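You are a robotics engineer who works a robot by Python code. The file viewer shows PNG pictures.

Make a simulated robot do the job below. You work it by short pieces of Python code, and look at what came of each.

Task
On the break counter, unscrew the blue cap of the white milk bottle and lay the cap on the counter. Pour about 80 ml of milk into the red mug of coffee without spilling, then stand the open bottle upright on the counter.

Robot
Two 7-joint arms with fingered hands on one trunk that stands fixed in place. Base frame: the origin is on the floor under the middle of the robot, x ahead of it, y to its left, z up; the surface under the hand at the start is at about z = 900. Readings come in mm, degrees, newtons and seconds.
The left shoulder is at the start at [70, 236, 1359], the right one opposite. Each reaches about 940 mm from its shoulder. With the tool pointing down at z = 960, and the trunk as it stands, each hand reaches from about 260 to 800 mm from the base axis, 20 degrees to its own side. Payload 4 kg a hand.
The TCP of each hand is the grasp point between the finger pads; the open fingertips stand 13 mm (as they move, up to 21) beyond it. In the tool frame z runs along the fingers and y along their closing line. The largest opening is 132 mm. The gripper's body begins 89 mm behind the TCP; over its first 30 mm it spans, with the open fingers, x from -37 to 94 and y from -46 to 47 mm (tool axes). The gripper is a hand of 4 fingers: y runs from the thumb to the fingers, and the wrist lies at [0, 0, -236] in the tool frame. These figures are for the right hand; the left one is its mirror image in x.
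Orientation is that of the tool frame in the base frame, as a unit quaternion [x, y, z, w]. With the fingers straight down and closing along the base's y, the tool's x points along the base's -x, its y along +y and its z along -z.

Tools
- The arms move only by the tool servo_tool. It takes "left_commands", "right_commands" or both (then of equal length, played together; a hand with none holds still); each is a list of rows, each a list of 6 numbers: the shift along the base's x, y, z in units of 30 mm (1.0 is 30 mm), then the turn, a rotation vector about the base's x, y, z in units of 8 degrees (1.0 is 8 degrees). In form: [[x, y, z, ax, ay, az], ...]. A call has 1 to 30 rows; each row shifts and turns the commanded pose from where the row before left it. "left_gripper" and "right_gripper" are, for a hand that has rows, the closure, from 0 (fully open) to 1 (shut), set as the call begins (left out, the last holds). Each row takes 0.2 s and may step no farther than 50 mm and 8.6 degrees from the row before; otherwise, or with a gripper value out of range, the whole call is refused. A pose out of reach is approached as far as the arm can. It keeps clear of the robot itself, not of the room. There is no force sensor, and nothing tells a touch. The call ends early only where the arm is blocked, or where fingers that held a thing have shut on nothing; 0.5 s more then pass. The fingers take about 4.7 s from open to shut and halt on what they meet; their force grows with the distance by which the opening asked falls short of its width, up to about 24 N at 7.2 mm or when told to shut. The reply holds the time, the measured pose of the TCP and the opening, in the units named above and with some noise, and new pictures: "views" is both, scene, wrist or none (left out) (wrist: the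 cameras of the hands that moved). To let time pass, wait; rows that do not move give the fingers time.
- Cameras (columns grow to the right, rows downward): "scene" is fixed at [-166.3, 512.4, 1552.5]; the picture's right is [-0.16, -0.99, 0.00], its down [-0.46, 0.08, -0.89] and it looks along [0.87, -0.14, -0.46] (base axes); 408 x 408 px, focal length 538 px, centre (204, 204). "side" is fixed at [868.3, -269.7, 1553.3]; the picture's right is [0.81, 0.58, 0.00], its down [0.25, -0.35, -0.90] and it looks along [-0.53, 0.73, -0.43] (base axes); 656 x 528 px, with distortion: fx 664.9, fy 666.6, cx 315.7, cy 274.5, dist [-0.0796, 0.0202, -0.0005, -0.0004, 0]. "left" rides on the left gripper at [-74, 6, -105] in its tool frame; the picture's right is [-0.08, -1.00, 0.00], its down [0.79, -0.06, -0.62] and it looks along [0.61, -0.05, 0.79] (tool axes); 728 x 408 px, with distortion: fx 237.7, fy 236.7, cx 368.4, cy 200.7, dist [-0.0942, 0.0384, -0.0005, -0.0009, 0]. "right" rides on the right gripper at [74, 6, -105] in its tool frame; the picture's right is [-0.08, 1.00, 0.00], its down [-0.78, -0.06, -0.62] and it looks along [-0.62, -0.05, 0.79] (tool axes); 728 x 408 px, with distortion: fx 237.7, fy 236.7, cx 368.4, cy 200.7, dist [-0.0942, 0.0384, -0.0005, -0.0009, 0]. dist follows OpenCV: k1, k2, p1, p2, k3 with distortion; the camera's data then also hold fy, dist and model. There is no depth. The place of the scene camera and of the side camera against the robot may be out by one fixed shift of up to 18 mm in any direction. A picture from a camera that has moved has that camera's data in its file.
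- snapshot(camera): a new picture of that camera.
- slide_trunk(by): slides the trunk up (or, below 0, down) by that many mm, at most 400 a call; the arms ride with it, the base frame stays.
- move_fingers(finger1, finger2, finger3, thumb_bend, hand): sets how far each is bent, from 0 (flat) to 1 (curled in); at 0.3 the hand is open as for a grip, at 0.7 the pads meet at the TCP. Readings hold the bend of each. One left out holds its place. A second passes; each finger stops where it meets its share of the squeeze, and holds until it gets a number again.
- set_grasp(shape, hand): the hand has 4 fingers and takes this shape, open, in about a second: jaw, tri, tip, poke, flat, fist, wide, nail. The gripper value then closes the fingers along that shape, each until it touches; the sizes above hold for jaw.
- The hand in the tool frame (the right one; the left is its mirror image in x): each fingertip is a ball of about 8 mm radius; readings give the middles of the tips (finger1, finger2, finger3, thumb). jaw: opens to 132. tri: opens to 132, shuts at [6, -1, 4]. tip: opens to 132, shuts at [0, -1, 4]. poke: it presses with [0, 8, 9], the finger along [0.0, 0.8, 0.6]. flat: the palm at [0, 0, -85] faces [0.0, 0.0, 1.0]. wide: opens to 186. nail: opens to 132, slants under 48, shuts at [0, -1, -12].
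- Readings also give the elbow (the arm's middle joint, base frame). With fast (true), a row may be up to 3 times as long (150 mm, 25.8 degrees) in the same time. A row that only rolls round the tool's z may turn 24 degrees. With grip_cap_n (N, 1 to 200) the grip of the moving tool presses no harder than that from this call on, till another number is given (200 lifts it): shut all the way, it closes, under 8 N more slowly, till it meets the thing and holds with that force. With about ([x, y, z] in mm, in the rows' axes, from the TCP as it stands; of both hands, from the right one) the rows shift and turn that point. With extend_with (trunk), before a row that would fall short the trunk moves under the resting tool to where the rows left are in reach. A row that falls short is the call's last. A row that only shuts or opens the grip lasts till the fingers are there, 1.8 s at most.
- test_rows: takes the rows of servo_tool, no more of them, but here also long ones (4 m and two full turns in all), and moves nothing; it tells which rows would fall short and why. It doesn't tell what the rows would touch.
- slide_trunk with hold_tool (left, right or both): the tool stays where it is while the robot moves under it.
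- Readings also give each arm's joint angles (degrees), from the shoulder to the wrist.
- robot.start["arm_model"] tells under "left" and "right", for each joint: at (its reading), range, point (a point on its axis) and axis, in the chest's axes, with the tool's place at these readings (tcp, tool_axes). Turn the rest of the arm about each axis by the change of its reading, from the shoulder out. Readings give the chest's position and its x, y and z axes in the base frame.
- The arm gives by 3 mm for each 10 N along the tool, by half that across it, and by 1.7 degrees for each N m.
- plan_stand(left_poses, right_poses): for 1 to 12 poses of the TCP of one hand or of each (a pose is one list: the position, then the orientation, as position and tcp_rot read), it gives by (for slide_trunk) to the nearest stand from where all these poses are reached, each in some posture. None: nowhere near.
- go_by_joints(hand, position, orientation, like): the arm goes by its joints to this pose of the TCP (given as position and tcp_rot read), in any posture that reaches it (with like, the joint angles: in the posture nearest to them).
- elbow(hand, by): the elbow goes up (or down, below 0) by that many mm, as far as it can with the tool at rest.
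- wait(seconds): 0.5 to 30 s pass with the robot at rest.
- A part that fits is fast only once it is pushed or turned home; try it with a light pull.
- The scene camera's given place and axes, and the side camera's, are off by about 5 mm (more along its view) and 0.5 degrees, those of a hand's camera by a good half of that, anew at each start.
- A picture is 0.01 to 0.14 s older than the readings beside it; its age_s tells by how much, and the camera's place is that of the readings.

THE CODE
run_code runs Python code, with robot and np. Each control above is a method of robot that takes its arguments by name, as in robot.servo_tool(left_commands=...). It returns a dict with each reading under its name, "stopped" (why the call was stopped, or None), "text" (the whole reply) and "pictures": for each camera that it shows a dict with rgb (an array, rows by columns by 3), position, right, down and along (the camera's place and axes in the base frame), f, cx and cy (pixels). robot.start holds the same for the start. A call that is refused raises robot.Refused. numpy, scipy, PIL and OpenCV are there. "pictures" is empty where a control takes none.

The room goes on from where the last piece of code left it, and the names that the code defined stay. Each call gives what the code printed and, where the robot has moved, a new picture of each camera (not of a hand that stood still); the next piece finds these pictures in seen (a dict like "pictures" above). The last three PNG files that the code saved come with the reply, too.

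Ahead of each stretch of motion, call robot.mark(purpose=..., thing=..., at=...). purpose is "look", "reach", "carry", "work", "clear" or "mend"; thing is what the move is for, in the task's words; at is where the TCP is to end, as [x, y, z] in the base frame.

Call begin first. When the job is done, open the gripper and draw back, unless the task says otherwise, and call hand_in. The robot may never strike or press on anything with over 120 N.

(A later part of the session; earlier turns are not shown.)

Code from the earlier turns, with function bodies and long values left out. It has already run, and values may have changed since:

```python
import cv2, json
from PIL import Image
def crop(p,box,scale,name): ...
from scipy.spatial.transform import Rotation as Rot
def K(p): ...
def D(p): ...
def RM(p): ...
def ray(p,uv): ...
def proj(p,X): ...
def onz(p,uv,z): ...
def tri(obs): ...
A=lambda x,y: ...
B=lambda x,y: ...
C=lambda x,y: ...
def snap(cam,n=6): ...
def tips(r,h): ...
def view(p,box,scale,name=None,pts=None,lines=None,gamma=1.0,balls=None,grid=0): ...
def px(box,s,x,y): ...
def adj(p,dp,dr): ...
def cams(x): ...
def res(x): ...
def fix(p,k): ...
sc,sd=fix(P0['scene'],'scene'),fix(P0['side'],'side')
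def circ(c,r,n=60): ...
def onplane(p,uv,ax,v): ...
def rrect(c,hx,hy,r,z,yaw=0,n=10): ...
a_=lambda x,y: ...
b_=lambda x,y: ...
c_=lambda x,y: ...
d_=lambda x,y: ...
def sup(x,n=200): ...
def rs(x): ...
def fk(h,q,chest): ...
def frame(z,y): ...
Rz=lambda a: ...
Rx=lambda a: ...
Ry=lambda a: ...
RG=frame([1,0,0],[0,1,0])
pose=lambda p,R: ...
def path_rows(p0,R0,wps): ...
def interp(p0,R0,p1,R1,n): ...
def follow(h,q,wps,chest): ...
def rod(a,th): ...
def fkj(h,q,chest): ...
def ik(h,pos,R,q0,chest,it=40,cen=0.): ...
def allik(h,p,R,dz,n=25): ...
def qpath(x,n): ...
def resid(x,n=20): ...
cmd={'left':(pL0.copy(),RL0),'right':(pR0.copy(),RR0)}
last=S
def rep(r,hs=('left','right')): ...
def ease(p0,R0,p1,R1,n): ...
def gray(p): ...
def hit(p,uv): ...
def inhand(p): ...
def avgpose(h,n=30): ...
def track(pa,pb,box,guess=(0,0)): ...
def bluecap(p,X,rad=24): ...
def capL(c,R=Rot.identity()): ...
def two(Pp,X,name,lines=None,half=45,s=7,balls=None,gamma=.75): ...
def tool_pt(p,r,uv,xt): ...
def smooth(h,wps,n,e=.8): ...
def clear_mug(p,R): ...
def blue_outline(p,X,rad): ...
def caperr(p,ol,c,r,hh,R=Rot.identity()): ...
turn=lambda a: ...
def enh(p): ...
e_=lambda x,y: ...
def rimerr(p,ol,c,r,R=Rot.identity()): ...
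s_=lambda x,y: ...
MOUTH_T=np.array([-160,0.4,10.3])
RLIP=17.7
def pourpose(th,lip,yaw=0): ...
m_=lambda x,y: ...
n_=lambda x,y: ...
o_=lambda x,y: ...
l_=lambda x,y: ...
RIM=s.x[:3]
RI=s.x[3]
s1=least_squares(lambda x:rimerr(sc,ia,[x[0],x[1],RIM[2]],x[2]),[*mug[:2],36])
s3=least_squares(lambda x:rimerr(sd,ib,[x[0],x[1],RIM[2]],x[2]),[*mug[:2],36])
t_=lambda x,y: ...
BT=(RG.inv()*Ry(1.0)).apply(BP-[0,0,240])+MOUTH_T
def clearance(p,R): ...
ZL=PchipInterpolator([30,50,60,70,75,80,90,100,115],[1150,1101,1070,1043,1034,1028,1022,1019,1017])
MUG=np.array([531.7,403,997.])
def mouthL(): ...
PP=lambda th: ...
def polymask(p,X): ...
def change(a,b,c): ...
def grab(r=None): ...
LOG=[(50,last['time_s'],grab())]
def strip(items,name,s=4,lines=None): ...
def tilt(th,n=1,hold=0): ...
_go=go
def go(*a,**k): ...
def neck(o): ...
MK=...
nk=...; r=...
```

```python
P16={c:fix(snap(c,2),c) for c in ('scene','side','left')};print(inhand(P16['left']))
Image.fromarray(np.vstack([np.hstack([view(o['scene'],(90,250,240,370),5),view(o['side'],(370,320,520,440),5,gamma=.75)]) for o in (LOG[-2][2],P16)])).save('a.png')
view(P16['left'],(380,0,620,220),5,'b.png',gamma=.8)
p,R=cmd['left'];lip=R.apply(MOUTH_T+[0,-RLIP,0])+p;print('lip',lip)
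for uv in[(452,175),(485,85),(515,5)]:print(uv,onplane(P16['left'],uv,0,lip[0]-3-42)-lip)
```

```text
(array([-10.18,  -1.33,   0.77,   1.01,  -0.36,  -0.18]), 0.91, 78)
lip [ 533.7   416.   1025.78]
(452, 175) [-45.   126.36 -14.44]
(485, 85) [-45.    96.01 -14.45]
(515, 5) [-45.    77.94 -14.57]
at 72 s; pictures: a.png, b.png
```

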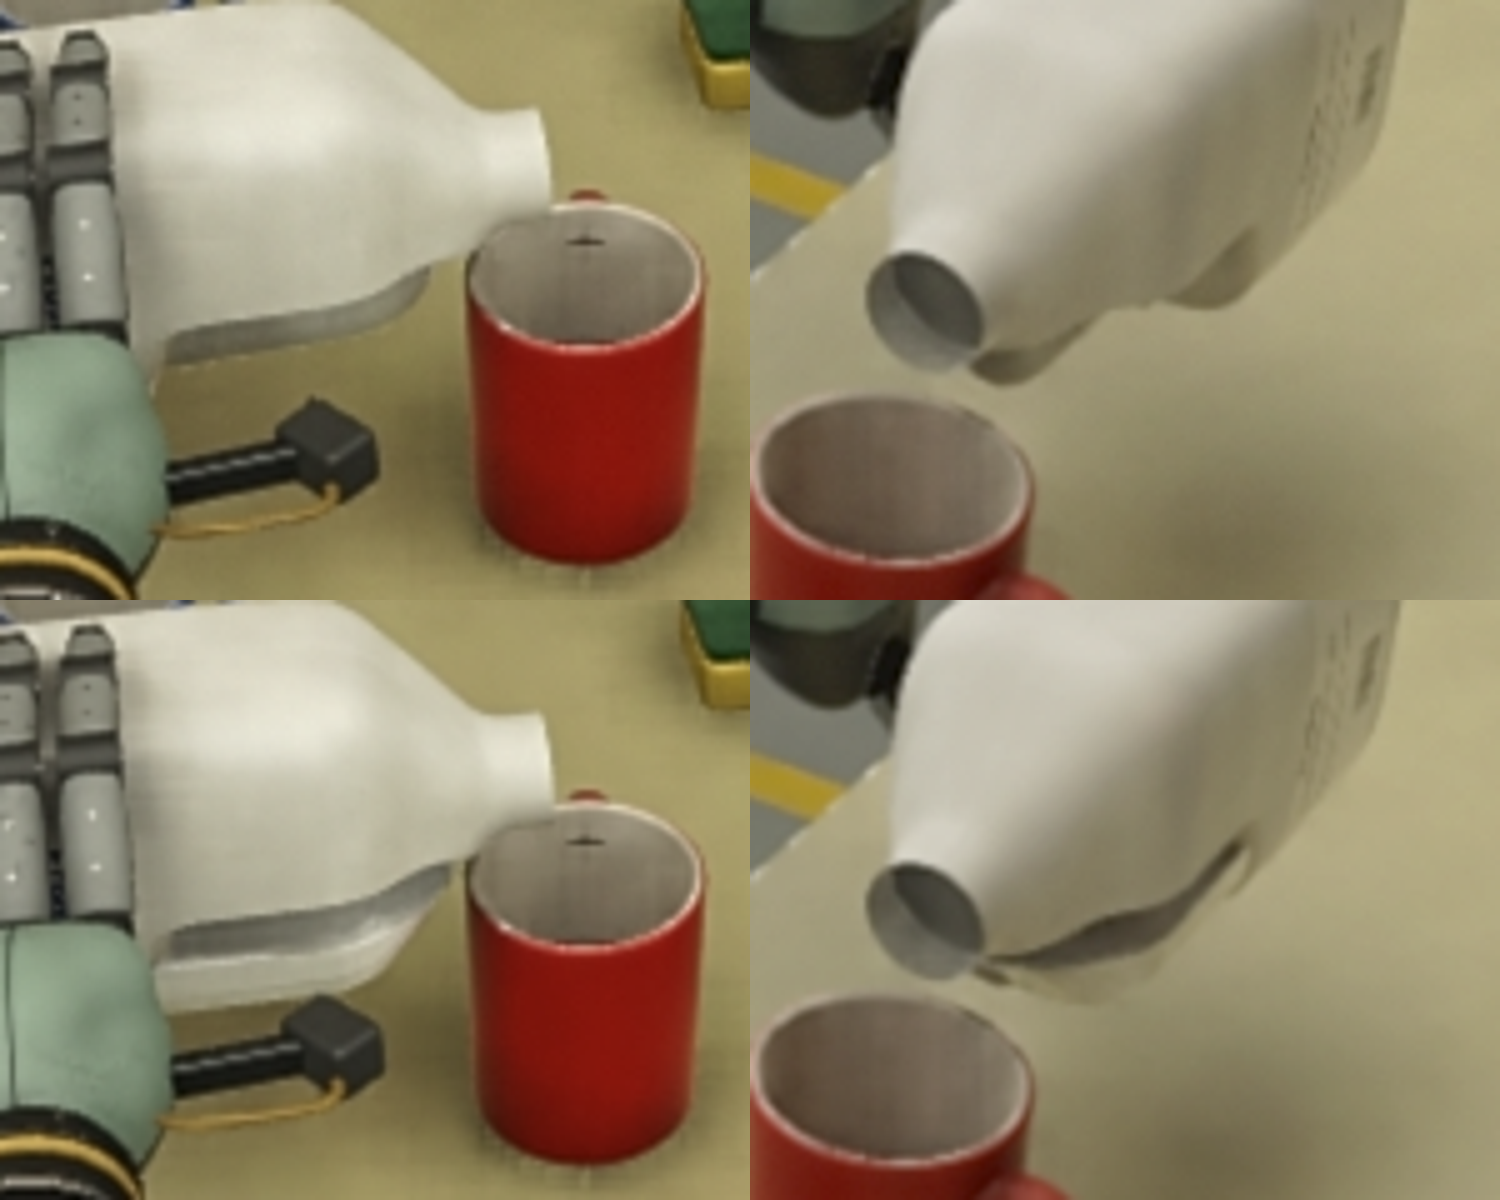

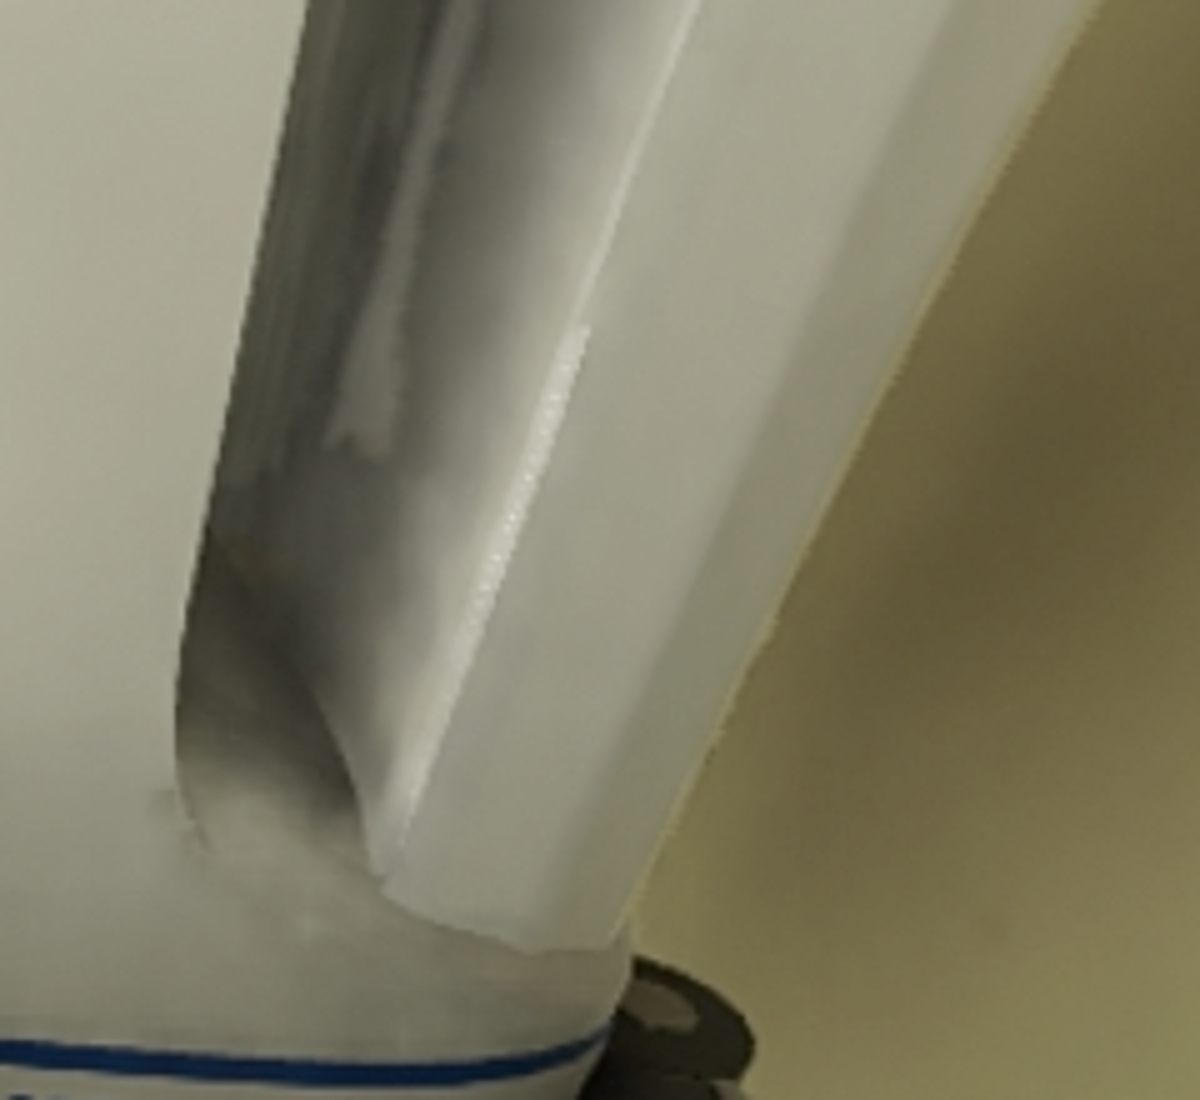

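```python
m,r=tilt(92.5,4)
P17={c:fix(snap(c,1),c) for c in ('left',)};print(inhand(P17['left']))
strip(LOG[-3:],'a.png',s=6)
view(P17['left'],(380,0,620,220),5,'b.png',gamma=.8);
```

```text
92.5 72.9 read 92.18 [ 0.1   1.01 -0.12] 108.9 [(-27.3, 4.2), (-4.1, 4.5)]
(array([-10.16,  -1.43,  -0.22,   1.6 ,   1.82,  -0.31]), 0.79, 79)
at 73 s; pictures: scene, left, side, a.png, b.png
```

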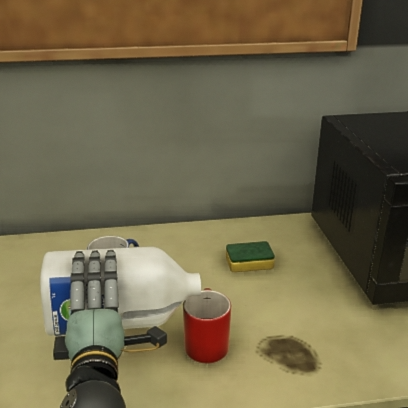

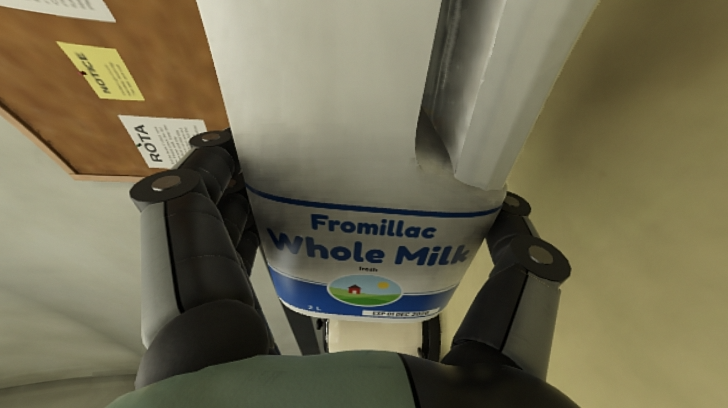

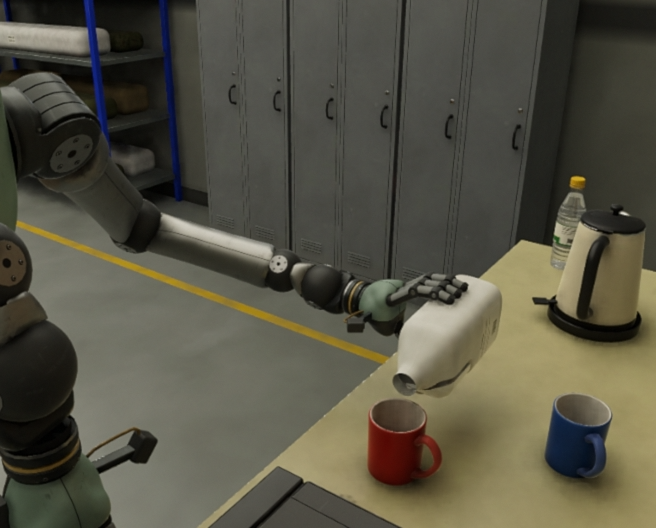

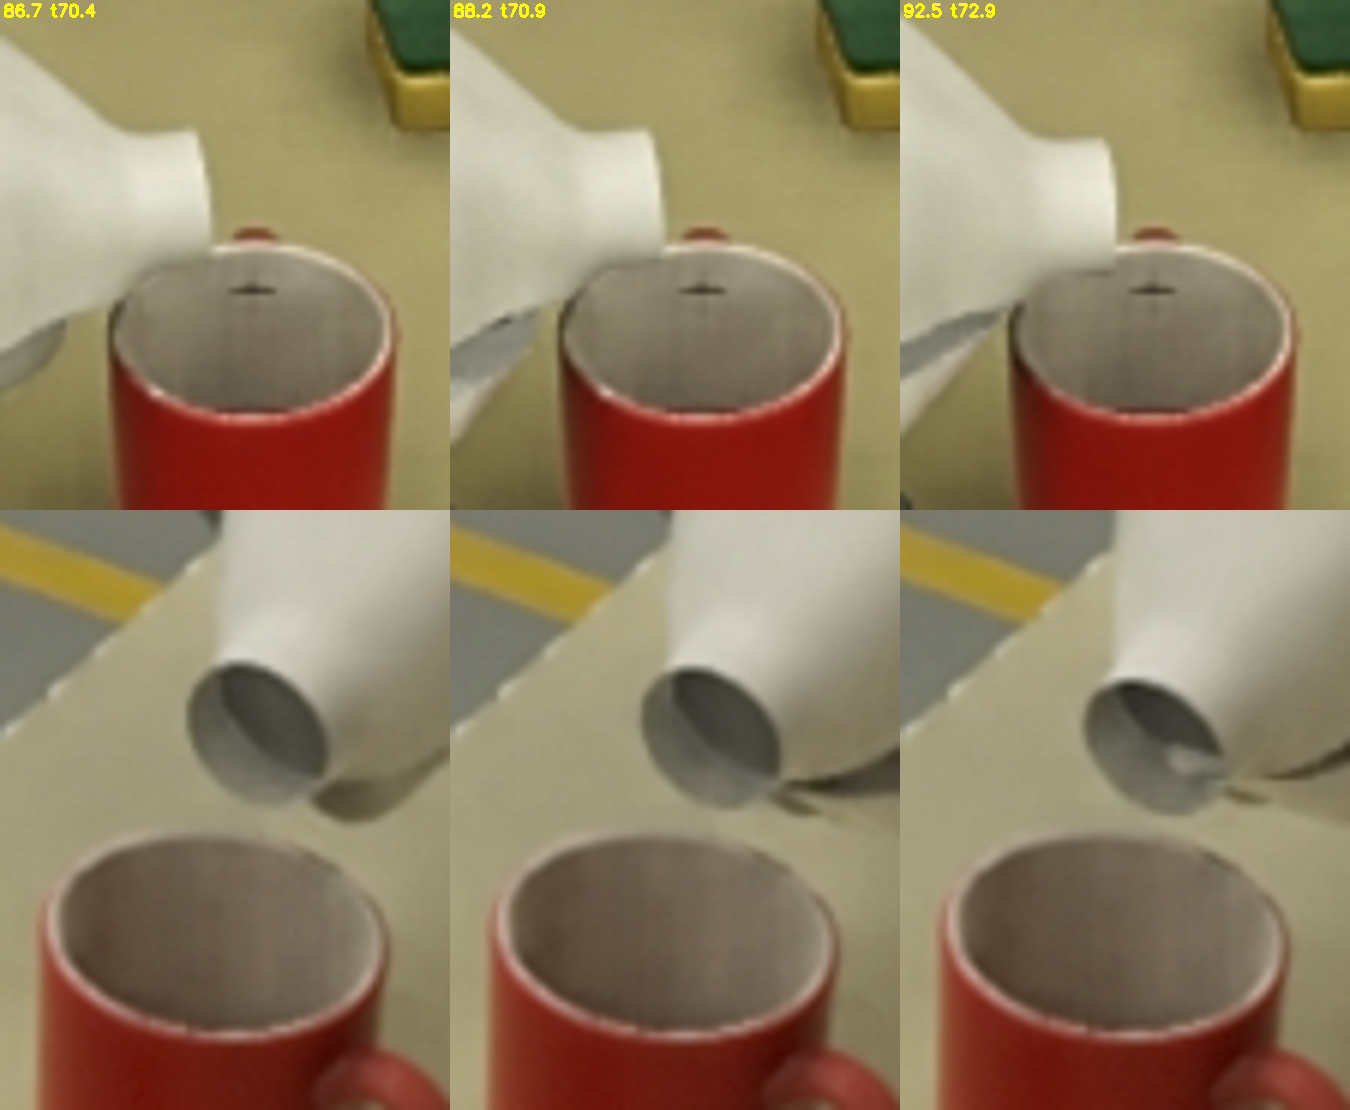

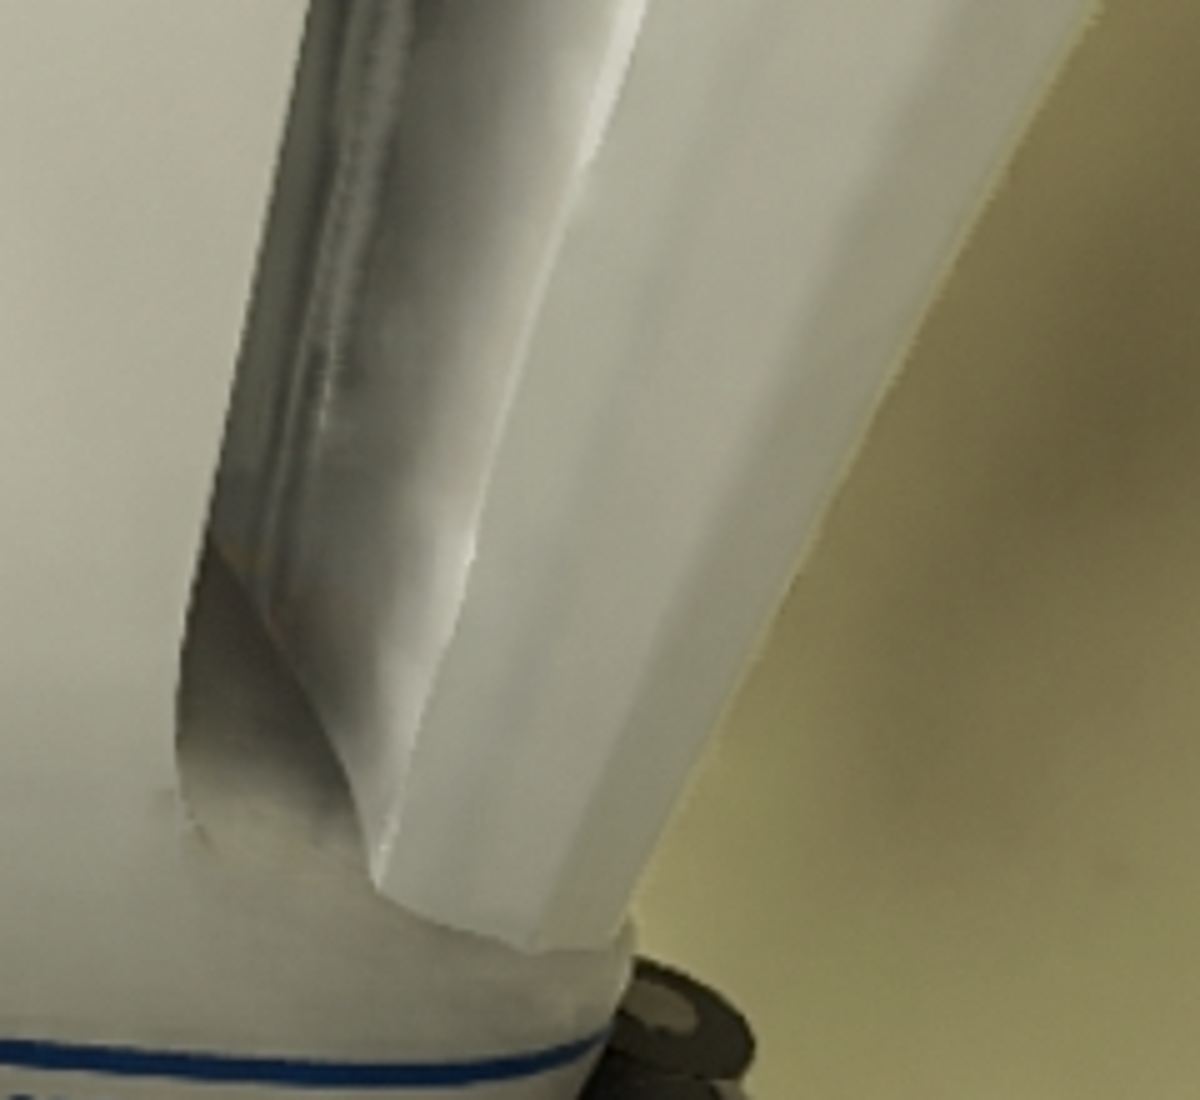

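```python
from scipy.ndimage import map_coordinates
CEN={'scene':s1.x[:2],'side':s3.x[:2]};ZS=np.arange(936,976,.25);rin=lambda z:35.6-.018*(996-z)
GRID={}
for c,p in(('scene',sc),('side',sd)):
    a0=np.arctan2(*(CEN[c]-p['position'][:2])[::-1]);a=a0+np.radians(np.linspace(-45,45,31))
    X=np.array([[[CEN[c][0]+rin(z)*np.cos(t),CEN[c][1]+rin(z)*np.sin(t),z] for t in a] for z in ZS]);uv=proj(p,X.reshape(-1,3))
    vis=rimerr(p,uv,[*CEN[c],RIM[2]],RI)<-.6;GRID[c]=(uv.reshape(len(ZS),-1,2),vis.reshape(len(ZS),-1))
def level(p,c):
    uv,vis=GRID[c];I=map_coordinates(np.log(gray(p).astype(float)+8),[uv[...,1],uv[...,0]],order=3);I[~vis]=np.nan
    k=6;G=I[2*k:]-I[:-2*k];n=np.isfinite(G).sum(1);g=np.array([np.nanmedian(x) if m>=5 else 0 for x,m in zip(G,n)])
    i=abs(g).argmax();w=np.clip(g*np.sign(g[i])-.6*abs(g[i]),0,None)*(abs(np.arange(len(g))-i)<12)
    return round(float((ZS[k:-k]*w).sum()/w.sum()),1),round(float(g[i]),2)
Z0=940.7;ml=lambda z:round(np.pi*rin((z+Z0)/2)**2*(z-Z0)/1000)
def gauge(o):
    L={c:level(o[c],c) for c in o};print('   level',{c:(*L[c],ml(L[c][0])) for c in L});return L
gauge(LOG[-1][2])
for th in(93.2,93.9,94.6):
    m,r=tilt(th,1,1);gauge(LOG[-1][2])
    if m>14 or r['stopped']:break
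strip(LOG[-3:],'a.png',s=6)
```

```text
level {'scene': (941.4, 0.31, 3), 'side': (944.7, 0.11, 15)}
93.2 75.2 read 93.15 [-0.    0.32 -0.92] 108.9 [(-6.4, 3.2), (-5.5, 3.2)]
   level {'scene': (941.3, 0.36, 2), 'side': (944.5, 0.11, 14)}
93.9 75.7 read 93.78 [ 0.9  -0.45 -0.92] 108.9 [(-2.5, 2.8), (-2.9, 2.1)]
   level {'scene': (941.3, 0.33, 2), 'side': (944.5, 0.1, 14)}
94.6 76.3 read 94.59 [-0.    0.2  -0.64] 108.9 [(-15.5, 55.3), (-4.3, 96.7)]
   level {'scene': (942.1, 0.36, 5), 'side': (944.8, 0.11, 15)}
at 76 s; pictures: scene, left, side, a.png
```

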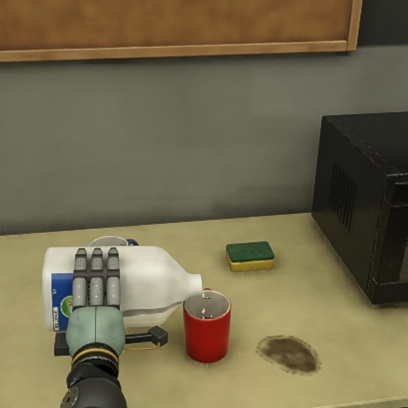

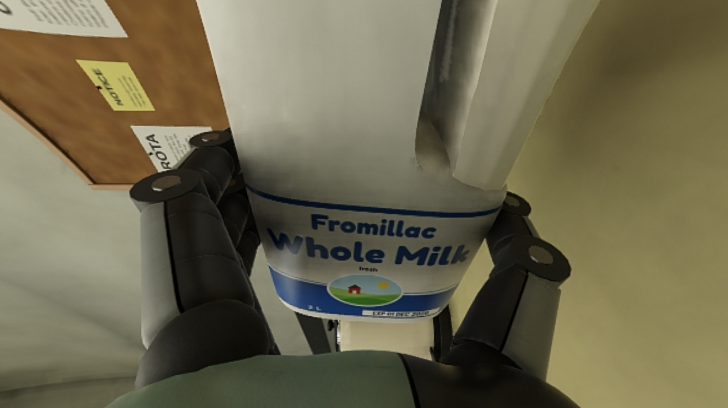

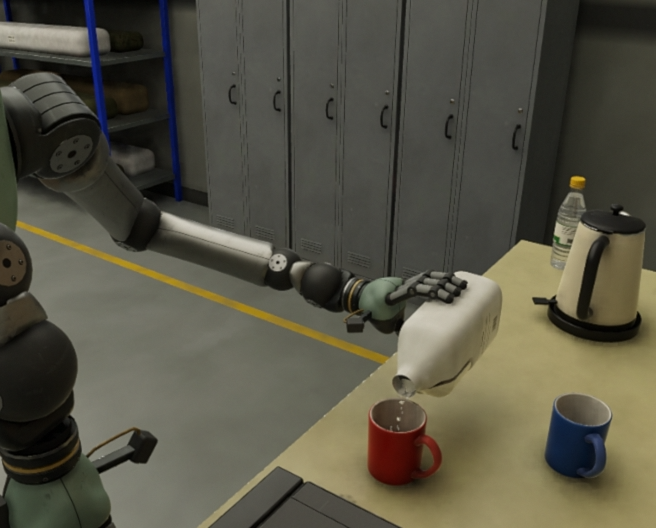

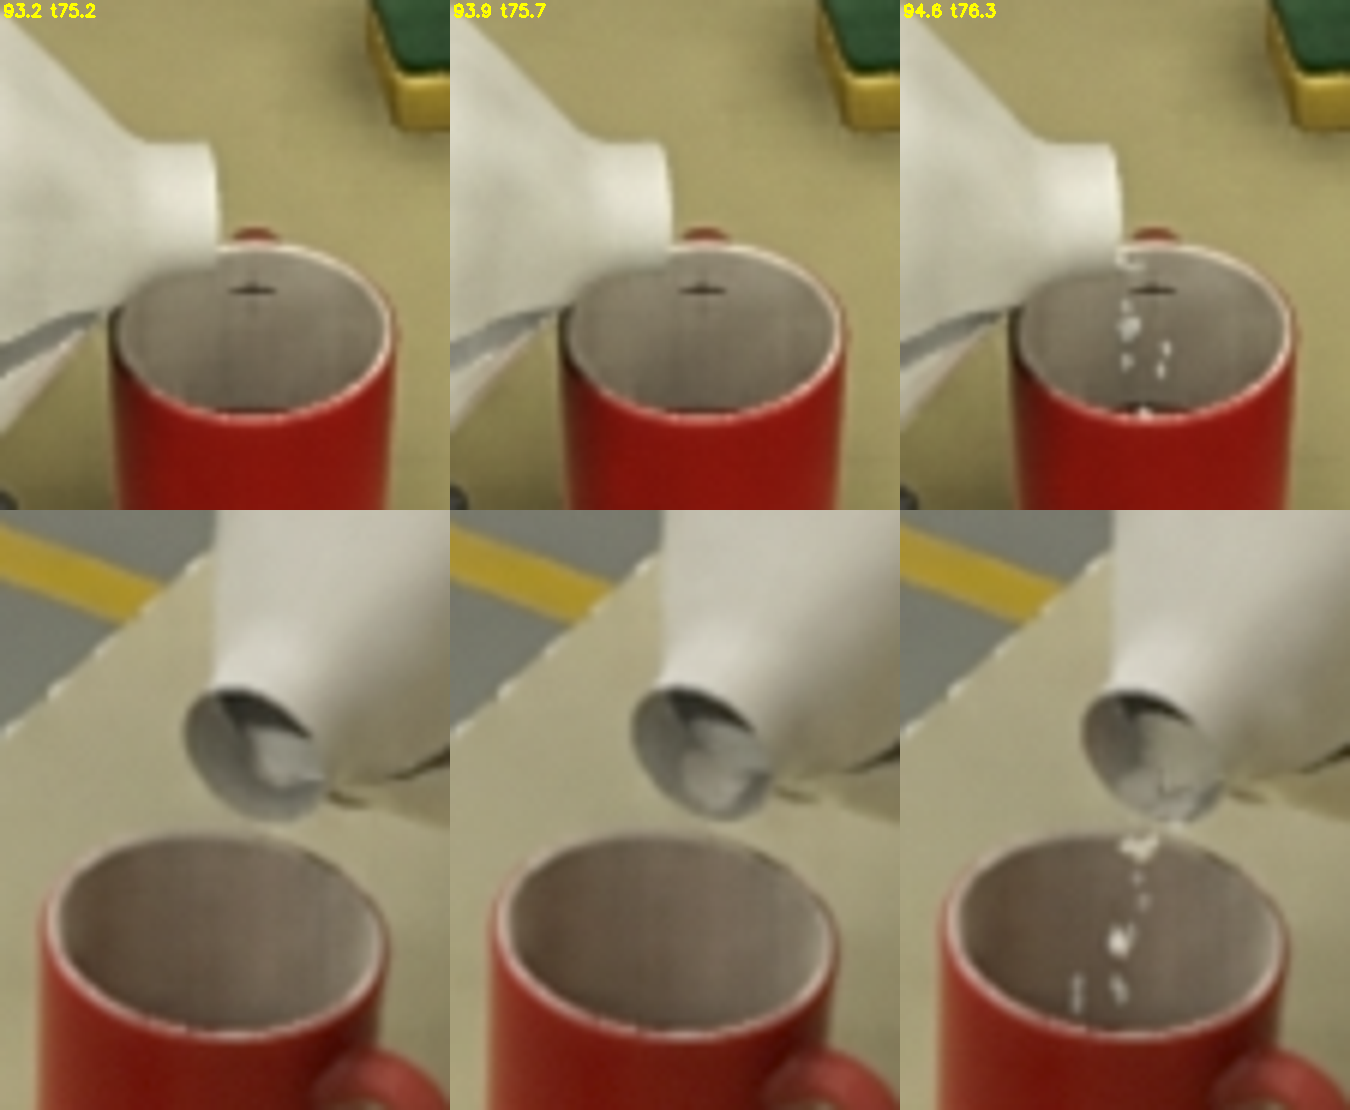

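```python
done=False
def est(L):
    v=[ml(L[c][0]) for c in L if abs(L[c][1])>.15];return max(v) if v else None
for th in(94.8,95.0,95.2,95.4,95.5):
    m,r=tilt(th,1,1);v=est(gauge(LOG[-1][2]))
    if v is None or r['stopped']:break
    if v>=66:
        tilt(89,2);done=True;gauge(LOG[-1][2]);break
strip(LOG[-5:],'a.png',s=4)
```

```text
94.8 79.5 read 94.59 [ 0.2   0.11 -1.03] 108.9 [(-56.4, 45.1), (-95.9, 77.6)]
   level {'scene': (942.7, 0.31, 8), 'side': (944.5, 0.72, 14)}
95.0 80.1 read 94.98 [ 1.9   0.72 -0.12] 108.9 [(-49.0, 48.1), (-77.7, 57.9)]
   level {'scene': (944.7, 0.15, 15), 'side': (943.8, 0.25, 12)}
95.2 80.7 read 94.81 [ 1.8   1.03 -0.81] 108.9 [(-48.7, 60.1), (-50.6, 40.4)]
   level {'scene': (945.4, 0.22, 18), 'side': (944.4, 0.27, 14)}
95.4 81.4 read 95.27 [ 1.2   0.54 -1.9 ] 108.9 [(-55.0, 50.4), (-43.3, 85.2)]
   level {'scene': (946.7, 0.3, 23), 'side': (944.7, 0.65, 15)}
95.5 81.9 read 95.27 [ 1.2   0.59 -2.14] 108.9 [(-58.7, 52.0), (-50.1, 54.0)]
   level {'scene': (948.4, 0.33, 29), 'side': (945.6, 0.62, 18)}
at 82 s; pictures: scene, side, a.png
```

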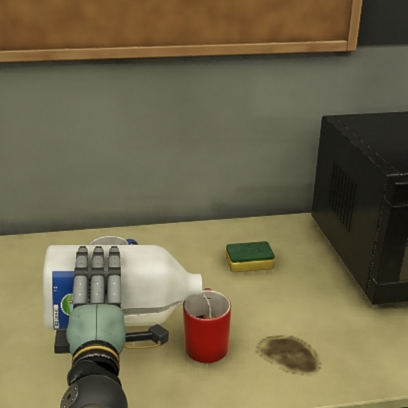

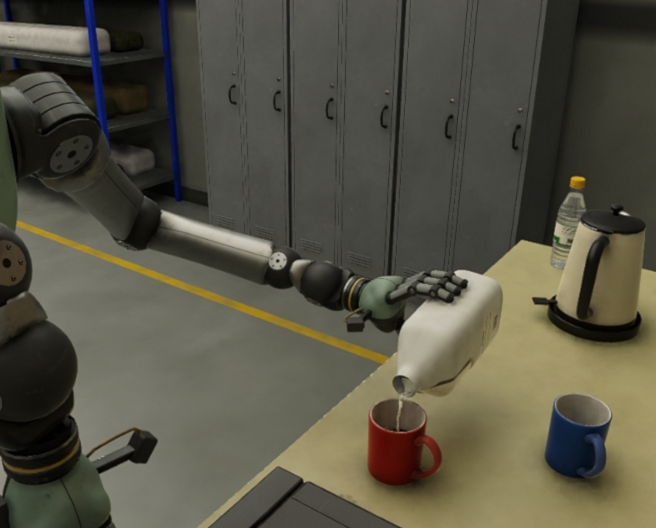

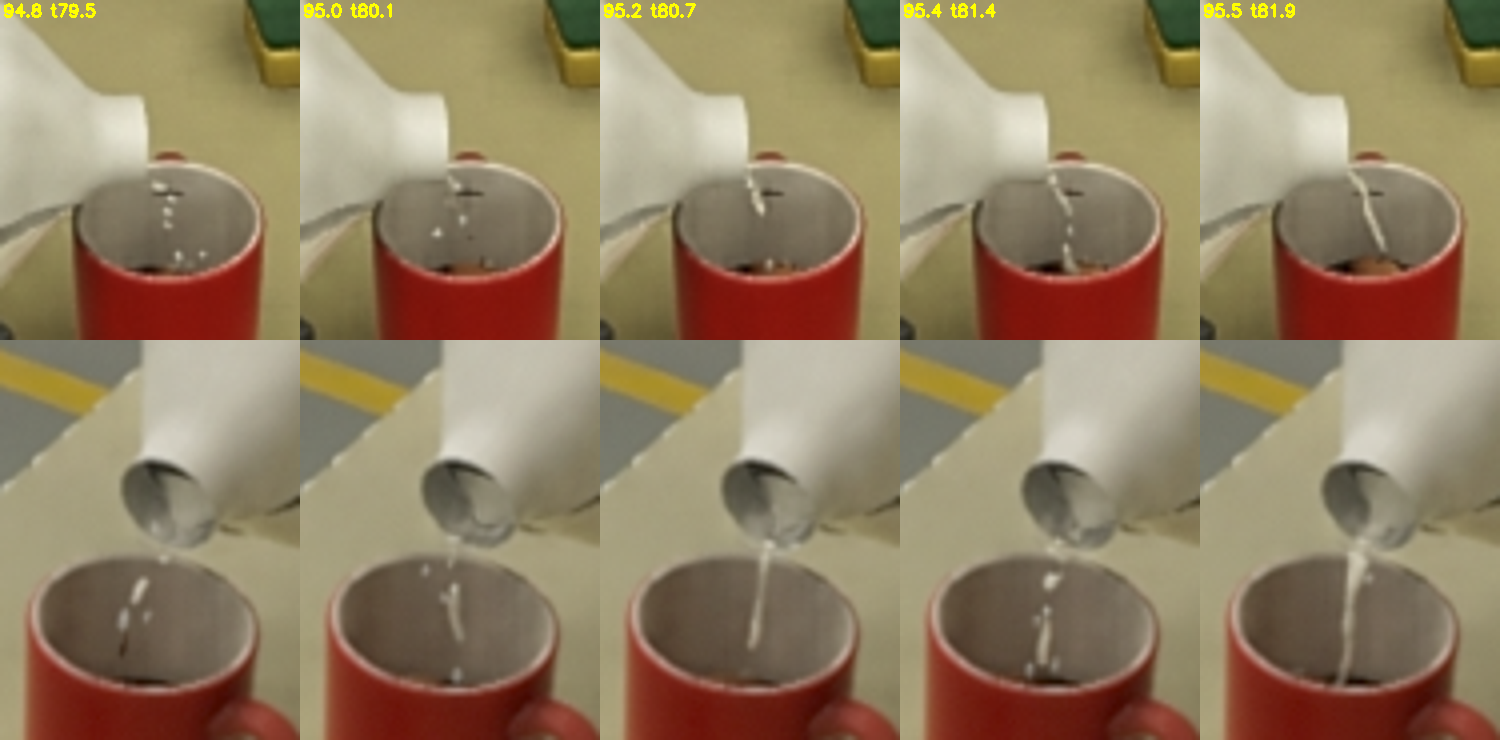

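```python
def level(p,c):
    uv,vis=GRID[c];I=map_coordinates(np.log(p['rgb'][...,1:].astype(float).mean(2)+20),[uv[...,1],uv[...,0]],order=3);I[~vis]=np.nan
    k=6;G=I[2*k:]-I[:-2*k];n=np.isfinite(G).sum(1);g=np.array([np.nanmedian(x) if m>=8 else 0 for x,m in zip(G,n)])
    i=g.argmax();w=np.clip(g-.6*g[i],0,None)*(abs(np.arange(len(g))-i)<12)
    return round(float((ZS[k:-k]*w).sum()/w.sum()),1),round(float(g[i]),2)
def est(L):
    v=[ml(L[c][0]) for c in L if L[c][1]>.09];return np.mean(v) if v else None
for th in(95.7,95.85,96.0,96.1,96.2,96.3,96.35,96.4):
    m,r=tilt(th,1,1);v=est(gauge(LOG[-1][2]))
    if v is None or r['stopped'] or v>=71:
        tilt(92,2);done=True;gauge(LOG[-1][2]);break
strip(LOG[-10:-5],'a.png',s=4);strip(LOG[-5:],'b.png',s=4)
```

```text
95.7 85.3 read 95.44 [1.4  0.81 0.06] 108.9 [(-61.7, 68.6), (-42.1, 62.8)]
   level {'scene': (951.1, 0.21, 39), 'side': (952.0, 0.08, 43)}
95.85 86.2 read 95.45 [-0.5   0.2  -1.21] 108.9 [(-54.8, 59.8), (-52.0, 39.3)]
   level {'scene': (952.9, 0.26, 46), 'side': (952.4, 0.12, 44)}
96.0 86.8 read 95.78 [-0.   -0.22 -1.47] 108.9 [(-70.9, 104.6), (-43.2, 68.7)]
   level {'scene': (953.4, 0.2, 48), 'side': (952.4, 0.14, 44)}
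96.1 87.6 read 96.07 [0.5  0.34 0.88] 108.9 [(-74.5, 51.8), (-93.4, 55.1)]
   level {'scene': (955.5, 0.2, 56), 'side': (953.5, 0.2, 48)}
96.2 88.2 read 96.02 [0.5  0.5  0.63] 108.9 [(-49.7, 61.4), (-57.9, 68.1)]
   level {'scene': (955.1, 0.26, 55), 'side': (953.8, 0.17, 50)}
96.3 88.8 read 95.97 [0.5  0.56 0.39] 108.9 [(-50.7, 76.1), (-62.1, 66.3)]
   level {'scene': (955.8, 0.28, 57), 'side': (955.6, 0.13, 56)}
96.35 89.4 read 95.97 [0.5  0.6  0.26] 108.9 [(-71.3, 51.3), (-68.2, 46.4)]
   level {'scene': (956.1, 0.21, 58), 'side': (955.4, 0.12, 56)}
96.4 90.1 read 95.97 [ 0.2  -0.37 -0.66] 108.9 [(-52.7, 49.7), (-51.8, 55.7)]
   level {'scene': (956.3, 0.17, 59), 'side': (956.1, 0.08, 58)}
at 90 s; pictures: scene, side, a.png, b.png
```

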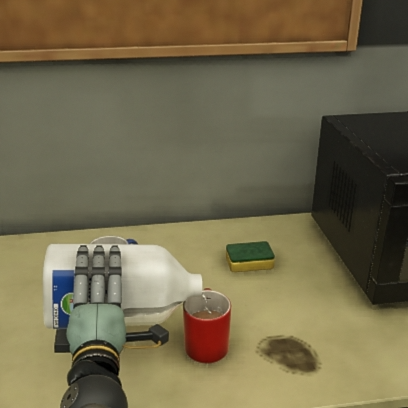

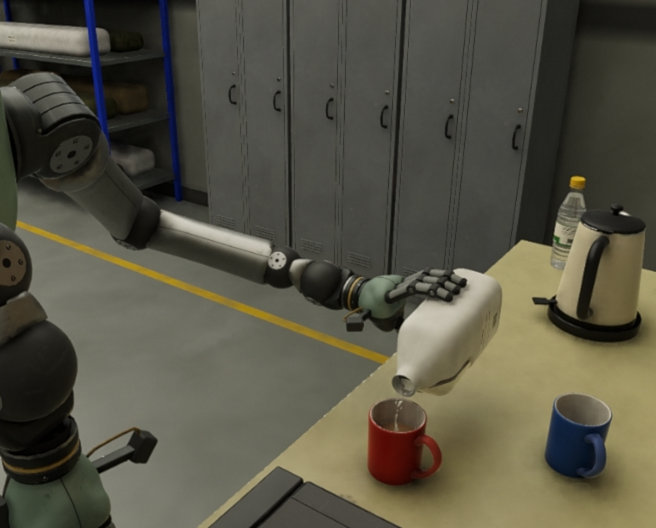

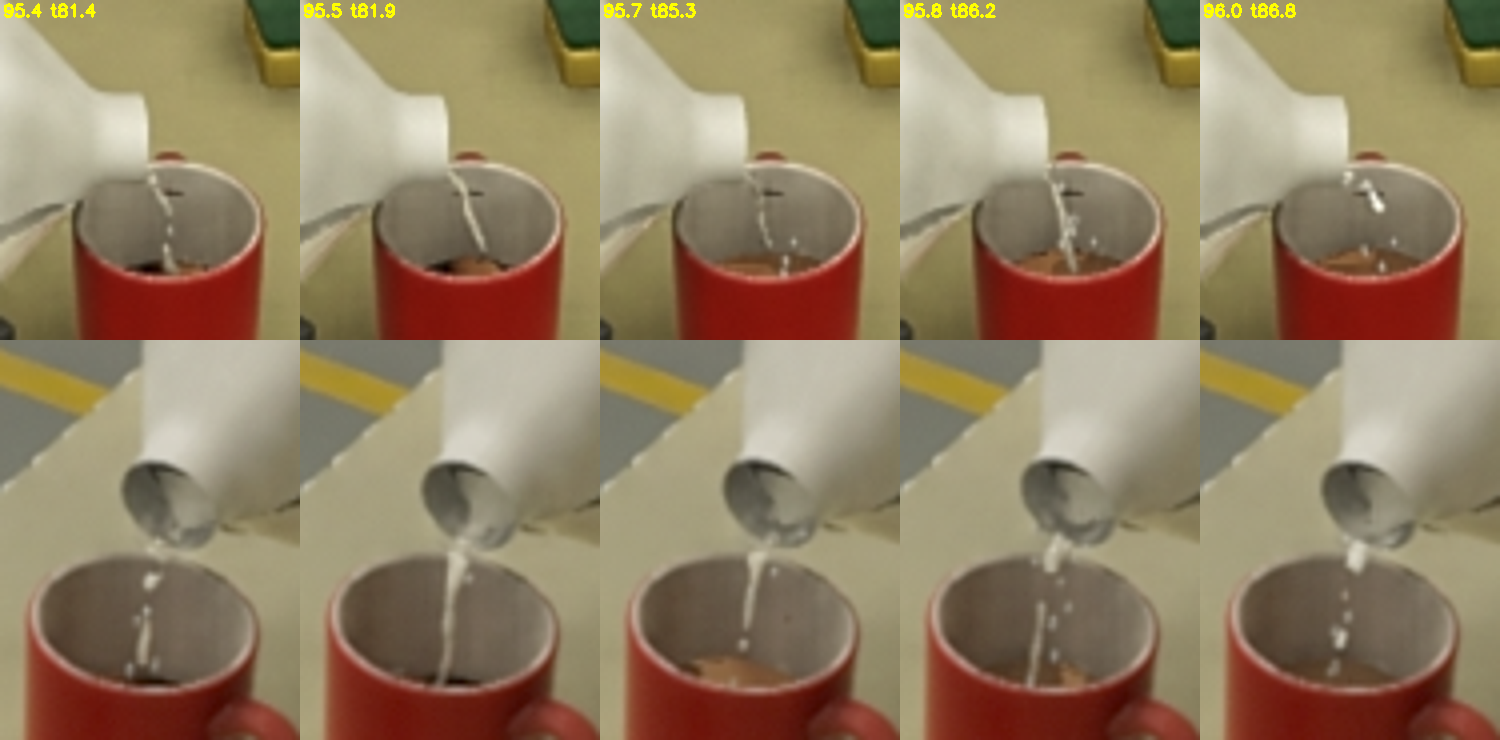

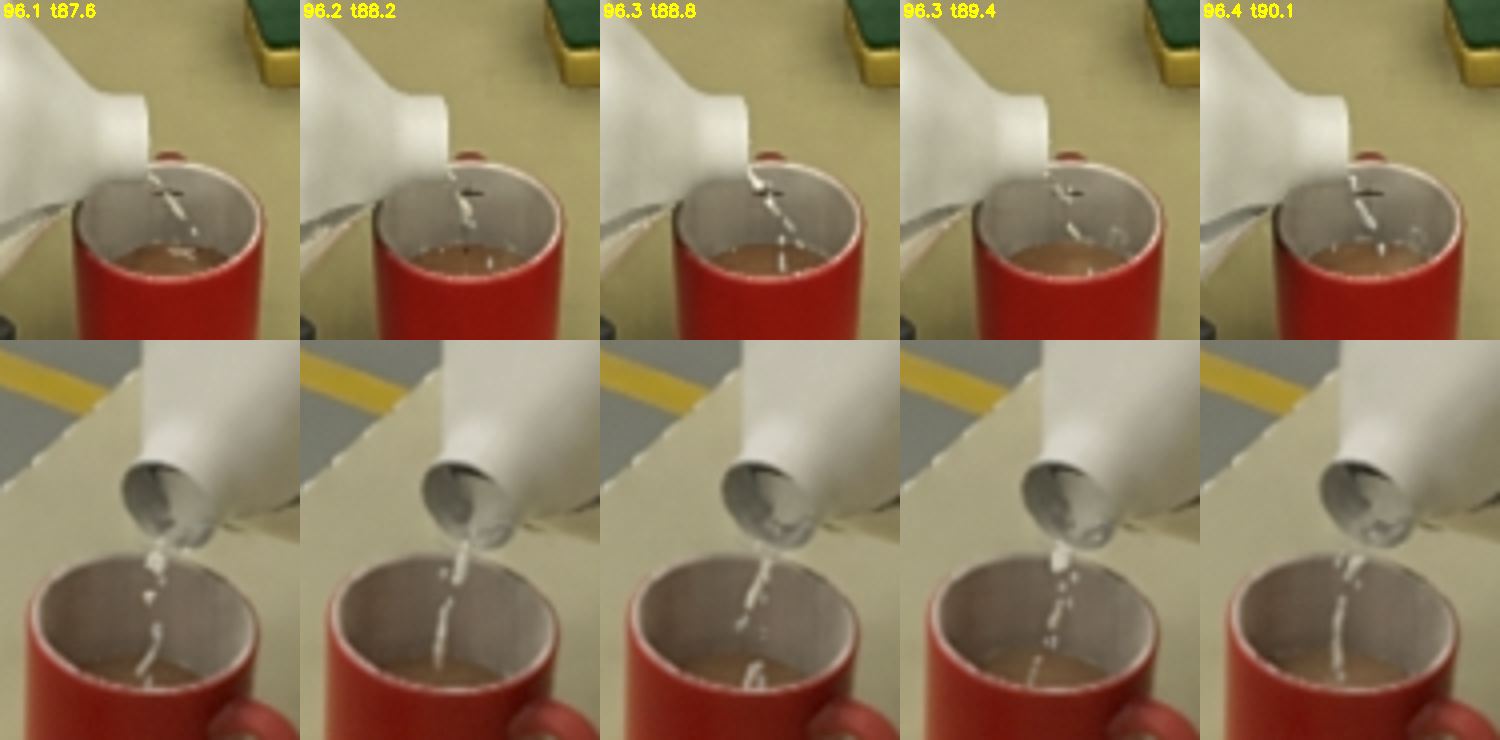

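```python
def level(p,c):
    uv,vis=GRID[c];f=np.log(p['rgb'].astype(float)+20);I=map_coordinates(f[...,2]-.75*f[...,0],[uv[...,1],uv[...,0]],order=1);I[~vis]=np.nan
    k=8;G=I[2*k:]-I[:-2*k];n=np.isfinite(G).sum(1);g=np.array([np.nanmedian(x) if m>=15 and z>951 else 0 for x,m,z in zip(G,n,ZS[k:-k])])
    i=g.argmax();w=np.clip(g-.6*g[i],0,None)*(abs(np.arange(len(g))-i)<14)
    return round(float((ZS[k:-k]*w).sum()/w.sum()),1),round(float(g[i]),2)
def est(L):
    v=[ml(L[c][0]) for c in L if L[c][1]>.05];return np.mean(v) if v else None
for th in(96.6,96.75,96.9,97.0,97.1,97.2,97.25):
    m,r=tilt(th,1,1);v=est(gauge(LOG[-1][2]))
    if v is None or r['stopped'] or v>=77:break
tilt(91,3);gauge(LOG[-1][2])
strip(LOG[-5:],'b.png',s=4)
```

```text
96.6 93.5 read 96.42 [-0.3  -0.65  0.64] 108.9 [(-58.3, 88.1), (-55.9, 54.0)]
   level {'scene': (960.3, 0.26, 74), 'side': (961.5, 0.14, 79)}
96.75 94.1 read 96.3 [-0.3  -0.56  0.17] 108.9 [(-73.9, 37.5), (-36.4, 45.5)]
   level {'scene': (960.6, 0.23, 76), 'side': (961.0, 0.15, 77)}
96.9 94.6 read 96.3 [-0.3  -0.46 -0.2 ] 108.9 [(-74.6, 36.2), (-63.7, 61.7)]
   level {'scene': (961.7, 0.2, 80), 'side': (960.8, 0.16, 76)}
91 95.9 read 90.69 [0.2  0.33 0.1 ] 108.9 [(-33.2, 15.2), (-60.9, 12.8)]
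   level {'scene': (961.6, 0.19, 79), 'side': (961.9, 0.15, 81)}
at 96 s; pictures: scene, left, side, b.png
```

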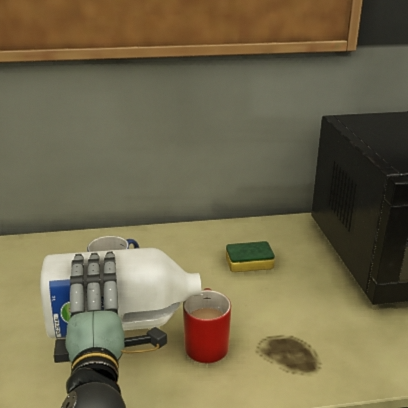

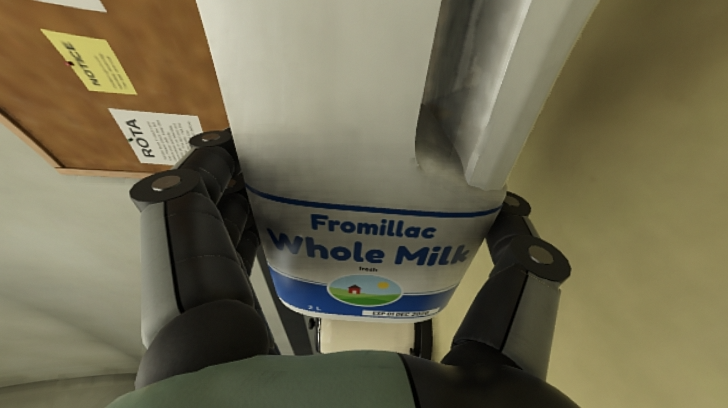

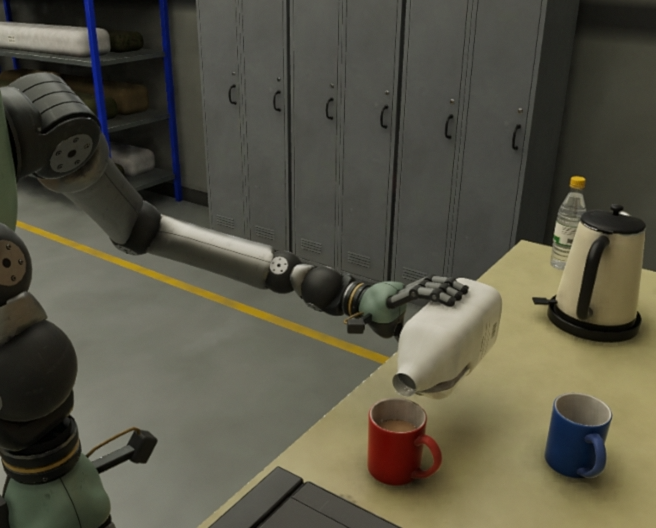

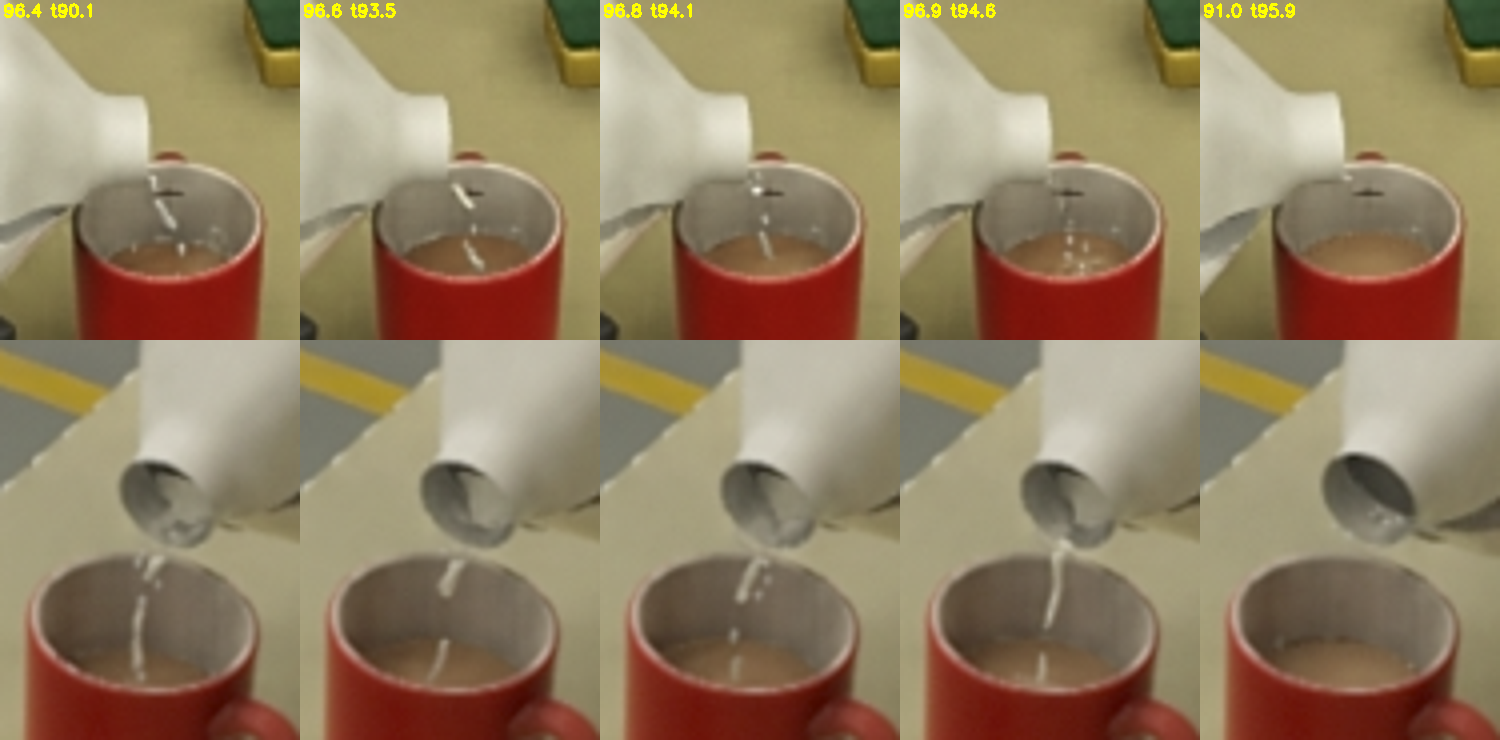

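```python
M1={c:fix(snap(c,6),c) for c in ('scene','side')};v=est(gauge(M1))
Image.fromarray(np.hstack([view(M1['scene'],(177,280,237,330),11,lines=[circ([*CEN['scene'],961.7],rin(961.7))]),view(M1['side'],(362,392,432,442),11,gamma=.7,lines=[circ([*CEN['side'],961.7],rin(961.7))])])).save('a.png')
SET=np.array([521.5,581,979.])
WL=smooth('left',[PP(80),PP(70),PP(60),PP(50),([522,556,1014],Rx(30)*RG),([521.5,572,1004],Rx(12)*RG),(SET+[0,0,12],RG)],22)
cl=np.array([clearance(*w) for w in WL]);print(cl.min(0),np.linalg.norm(np.array(path_rows(*cmd['left'],WL))[:,3:],axis=1).max()*8)
if 75<=v<=90 and cl.min()>9:
    robot.mark(purpose='carry',thing='white milk bottle',at=[float(x) for x in SET])
    r=go(left=WL)
    P18={c:fix(snap(c,2),c) for c in ('scene','side','left')};print(inhand(P18['left']));gauge({c:P18[c] for c in('scene','side')})
    two(P18,MUG+[0,90,20],'b.png',mouthL(),half=110,s=3.5)
```

```text
level {'scene': (961.5, 0.19, 79), 'side': (962.3, 0.15, 82)}
[ 9.7 10.3] 6.411432535569788
{"left joints allow a turn about the tool's z of": [340.0, -90.0]}
t 101.9 stopped None chest [4.8, 3.0, 1358.7]
left [520.7 581.4 990.8] dp [-0.8  0.4 -0.2] dr [-0.24  0.16  0.08] w 108.8 bend [0.37, 0.37, 0.37, 0.37]
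   q [-19.3, 23.6, 38.5, 88.2, -30.6, 19.2, 114.0] elbow [-7.7, 394.0, 1058.0] tips [[-23.7, 61.5, 5.7], [-0.7, 62.3, 5.9], [22.9, 62.4, 5.0], [0.6, -66.9, 2.7]]
(array([-10.34,  -0.82,   0.31,   0.05,   1.09,  -1.56]), 0.12, 80)
   level {'scene': (961.7, 0.2, 80), 'side': (962.7, 0.13, 84)}
at 102 s; pictures: scene, left, side, a.png, b.png
```

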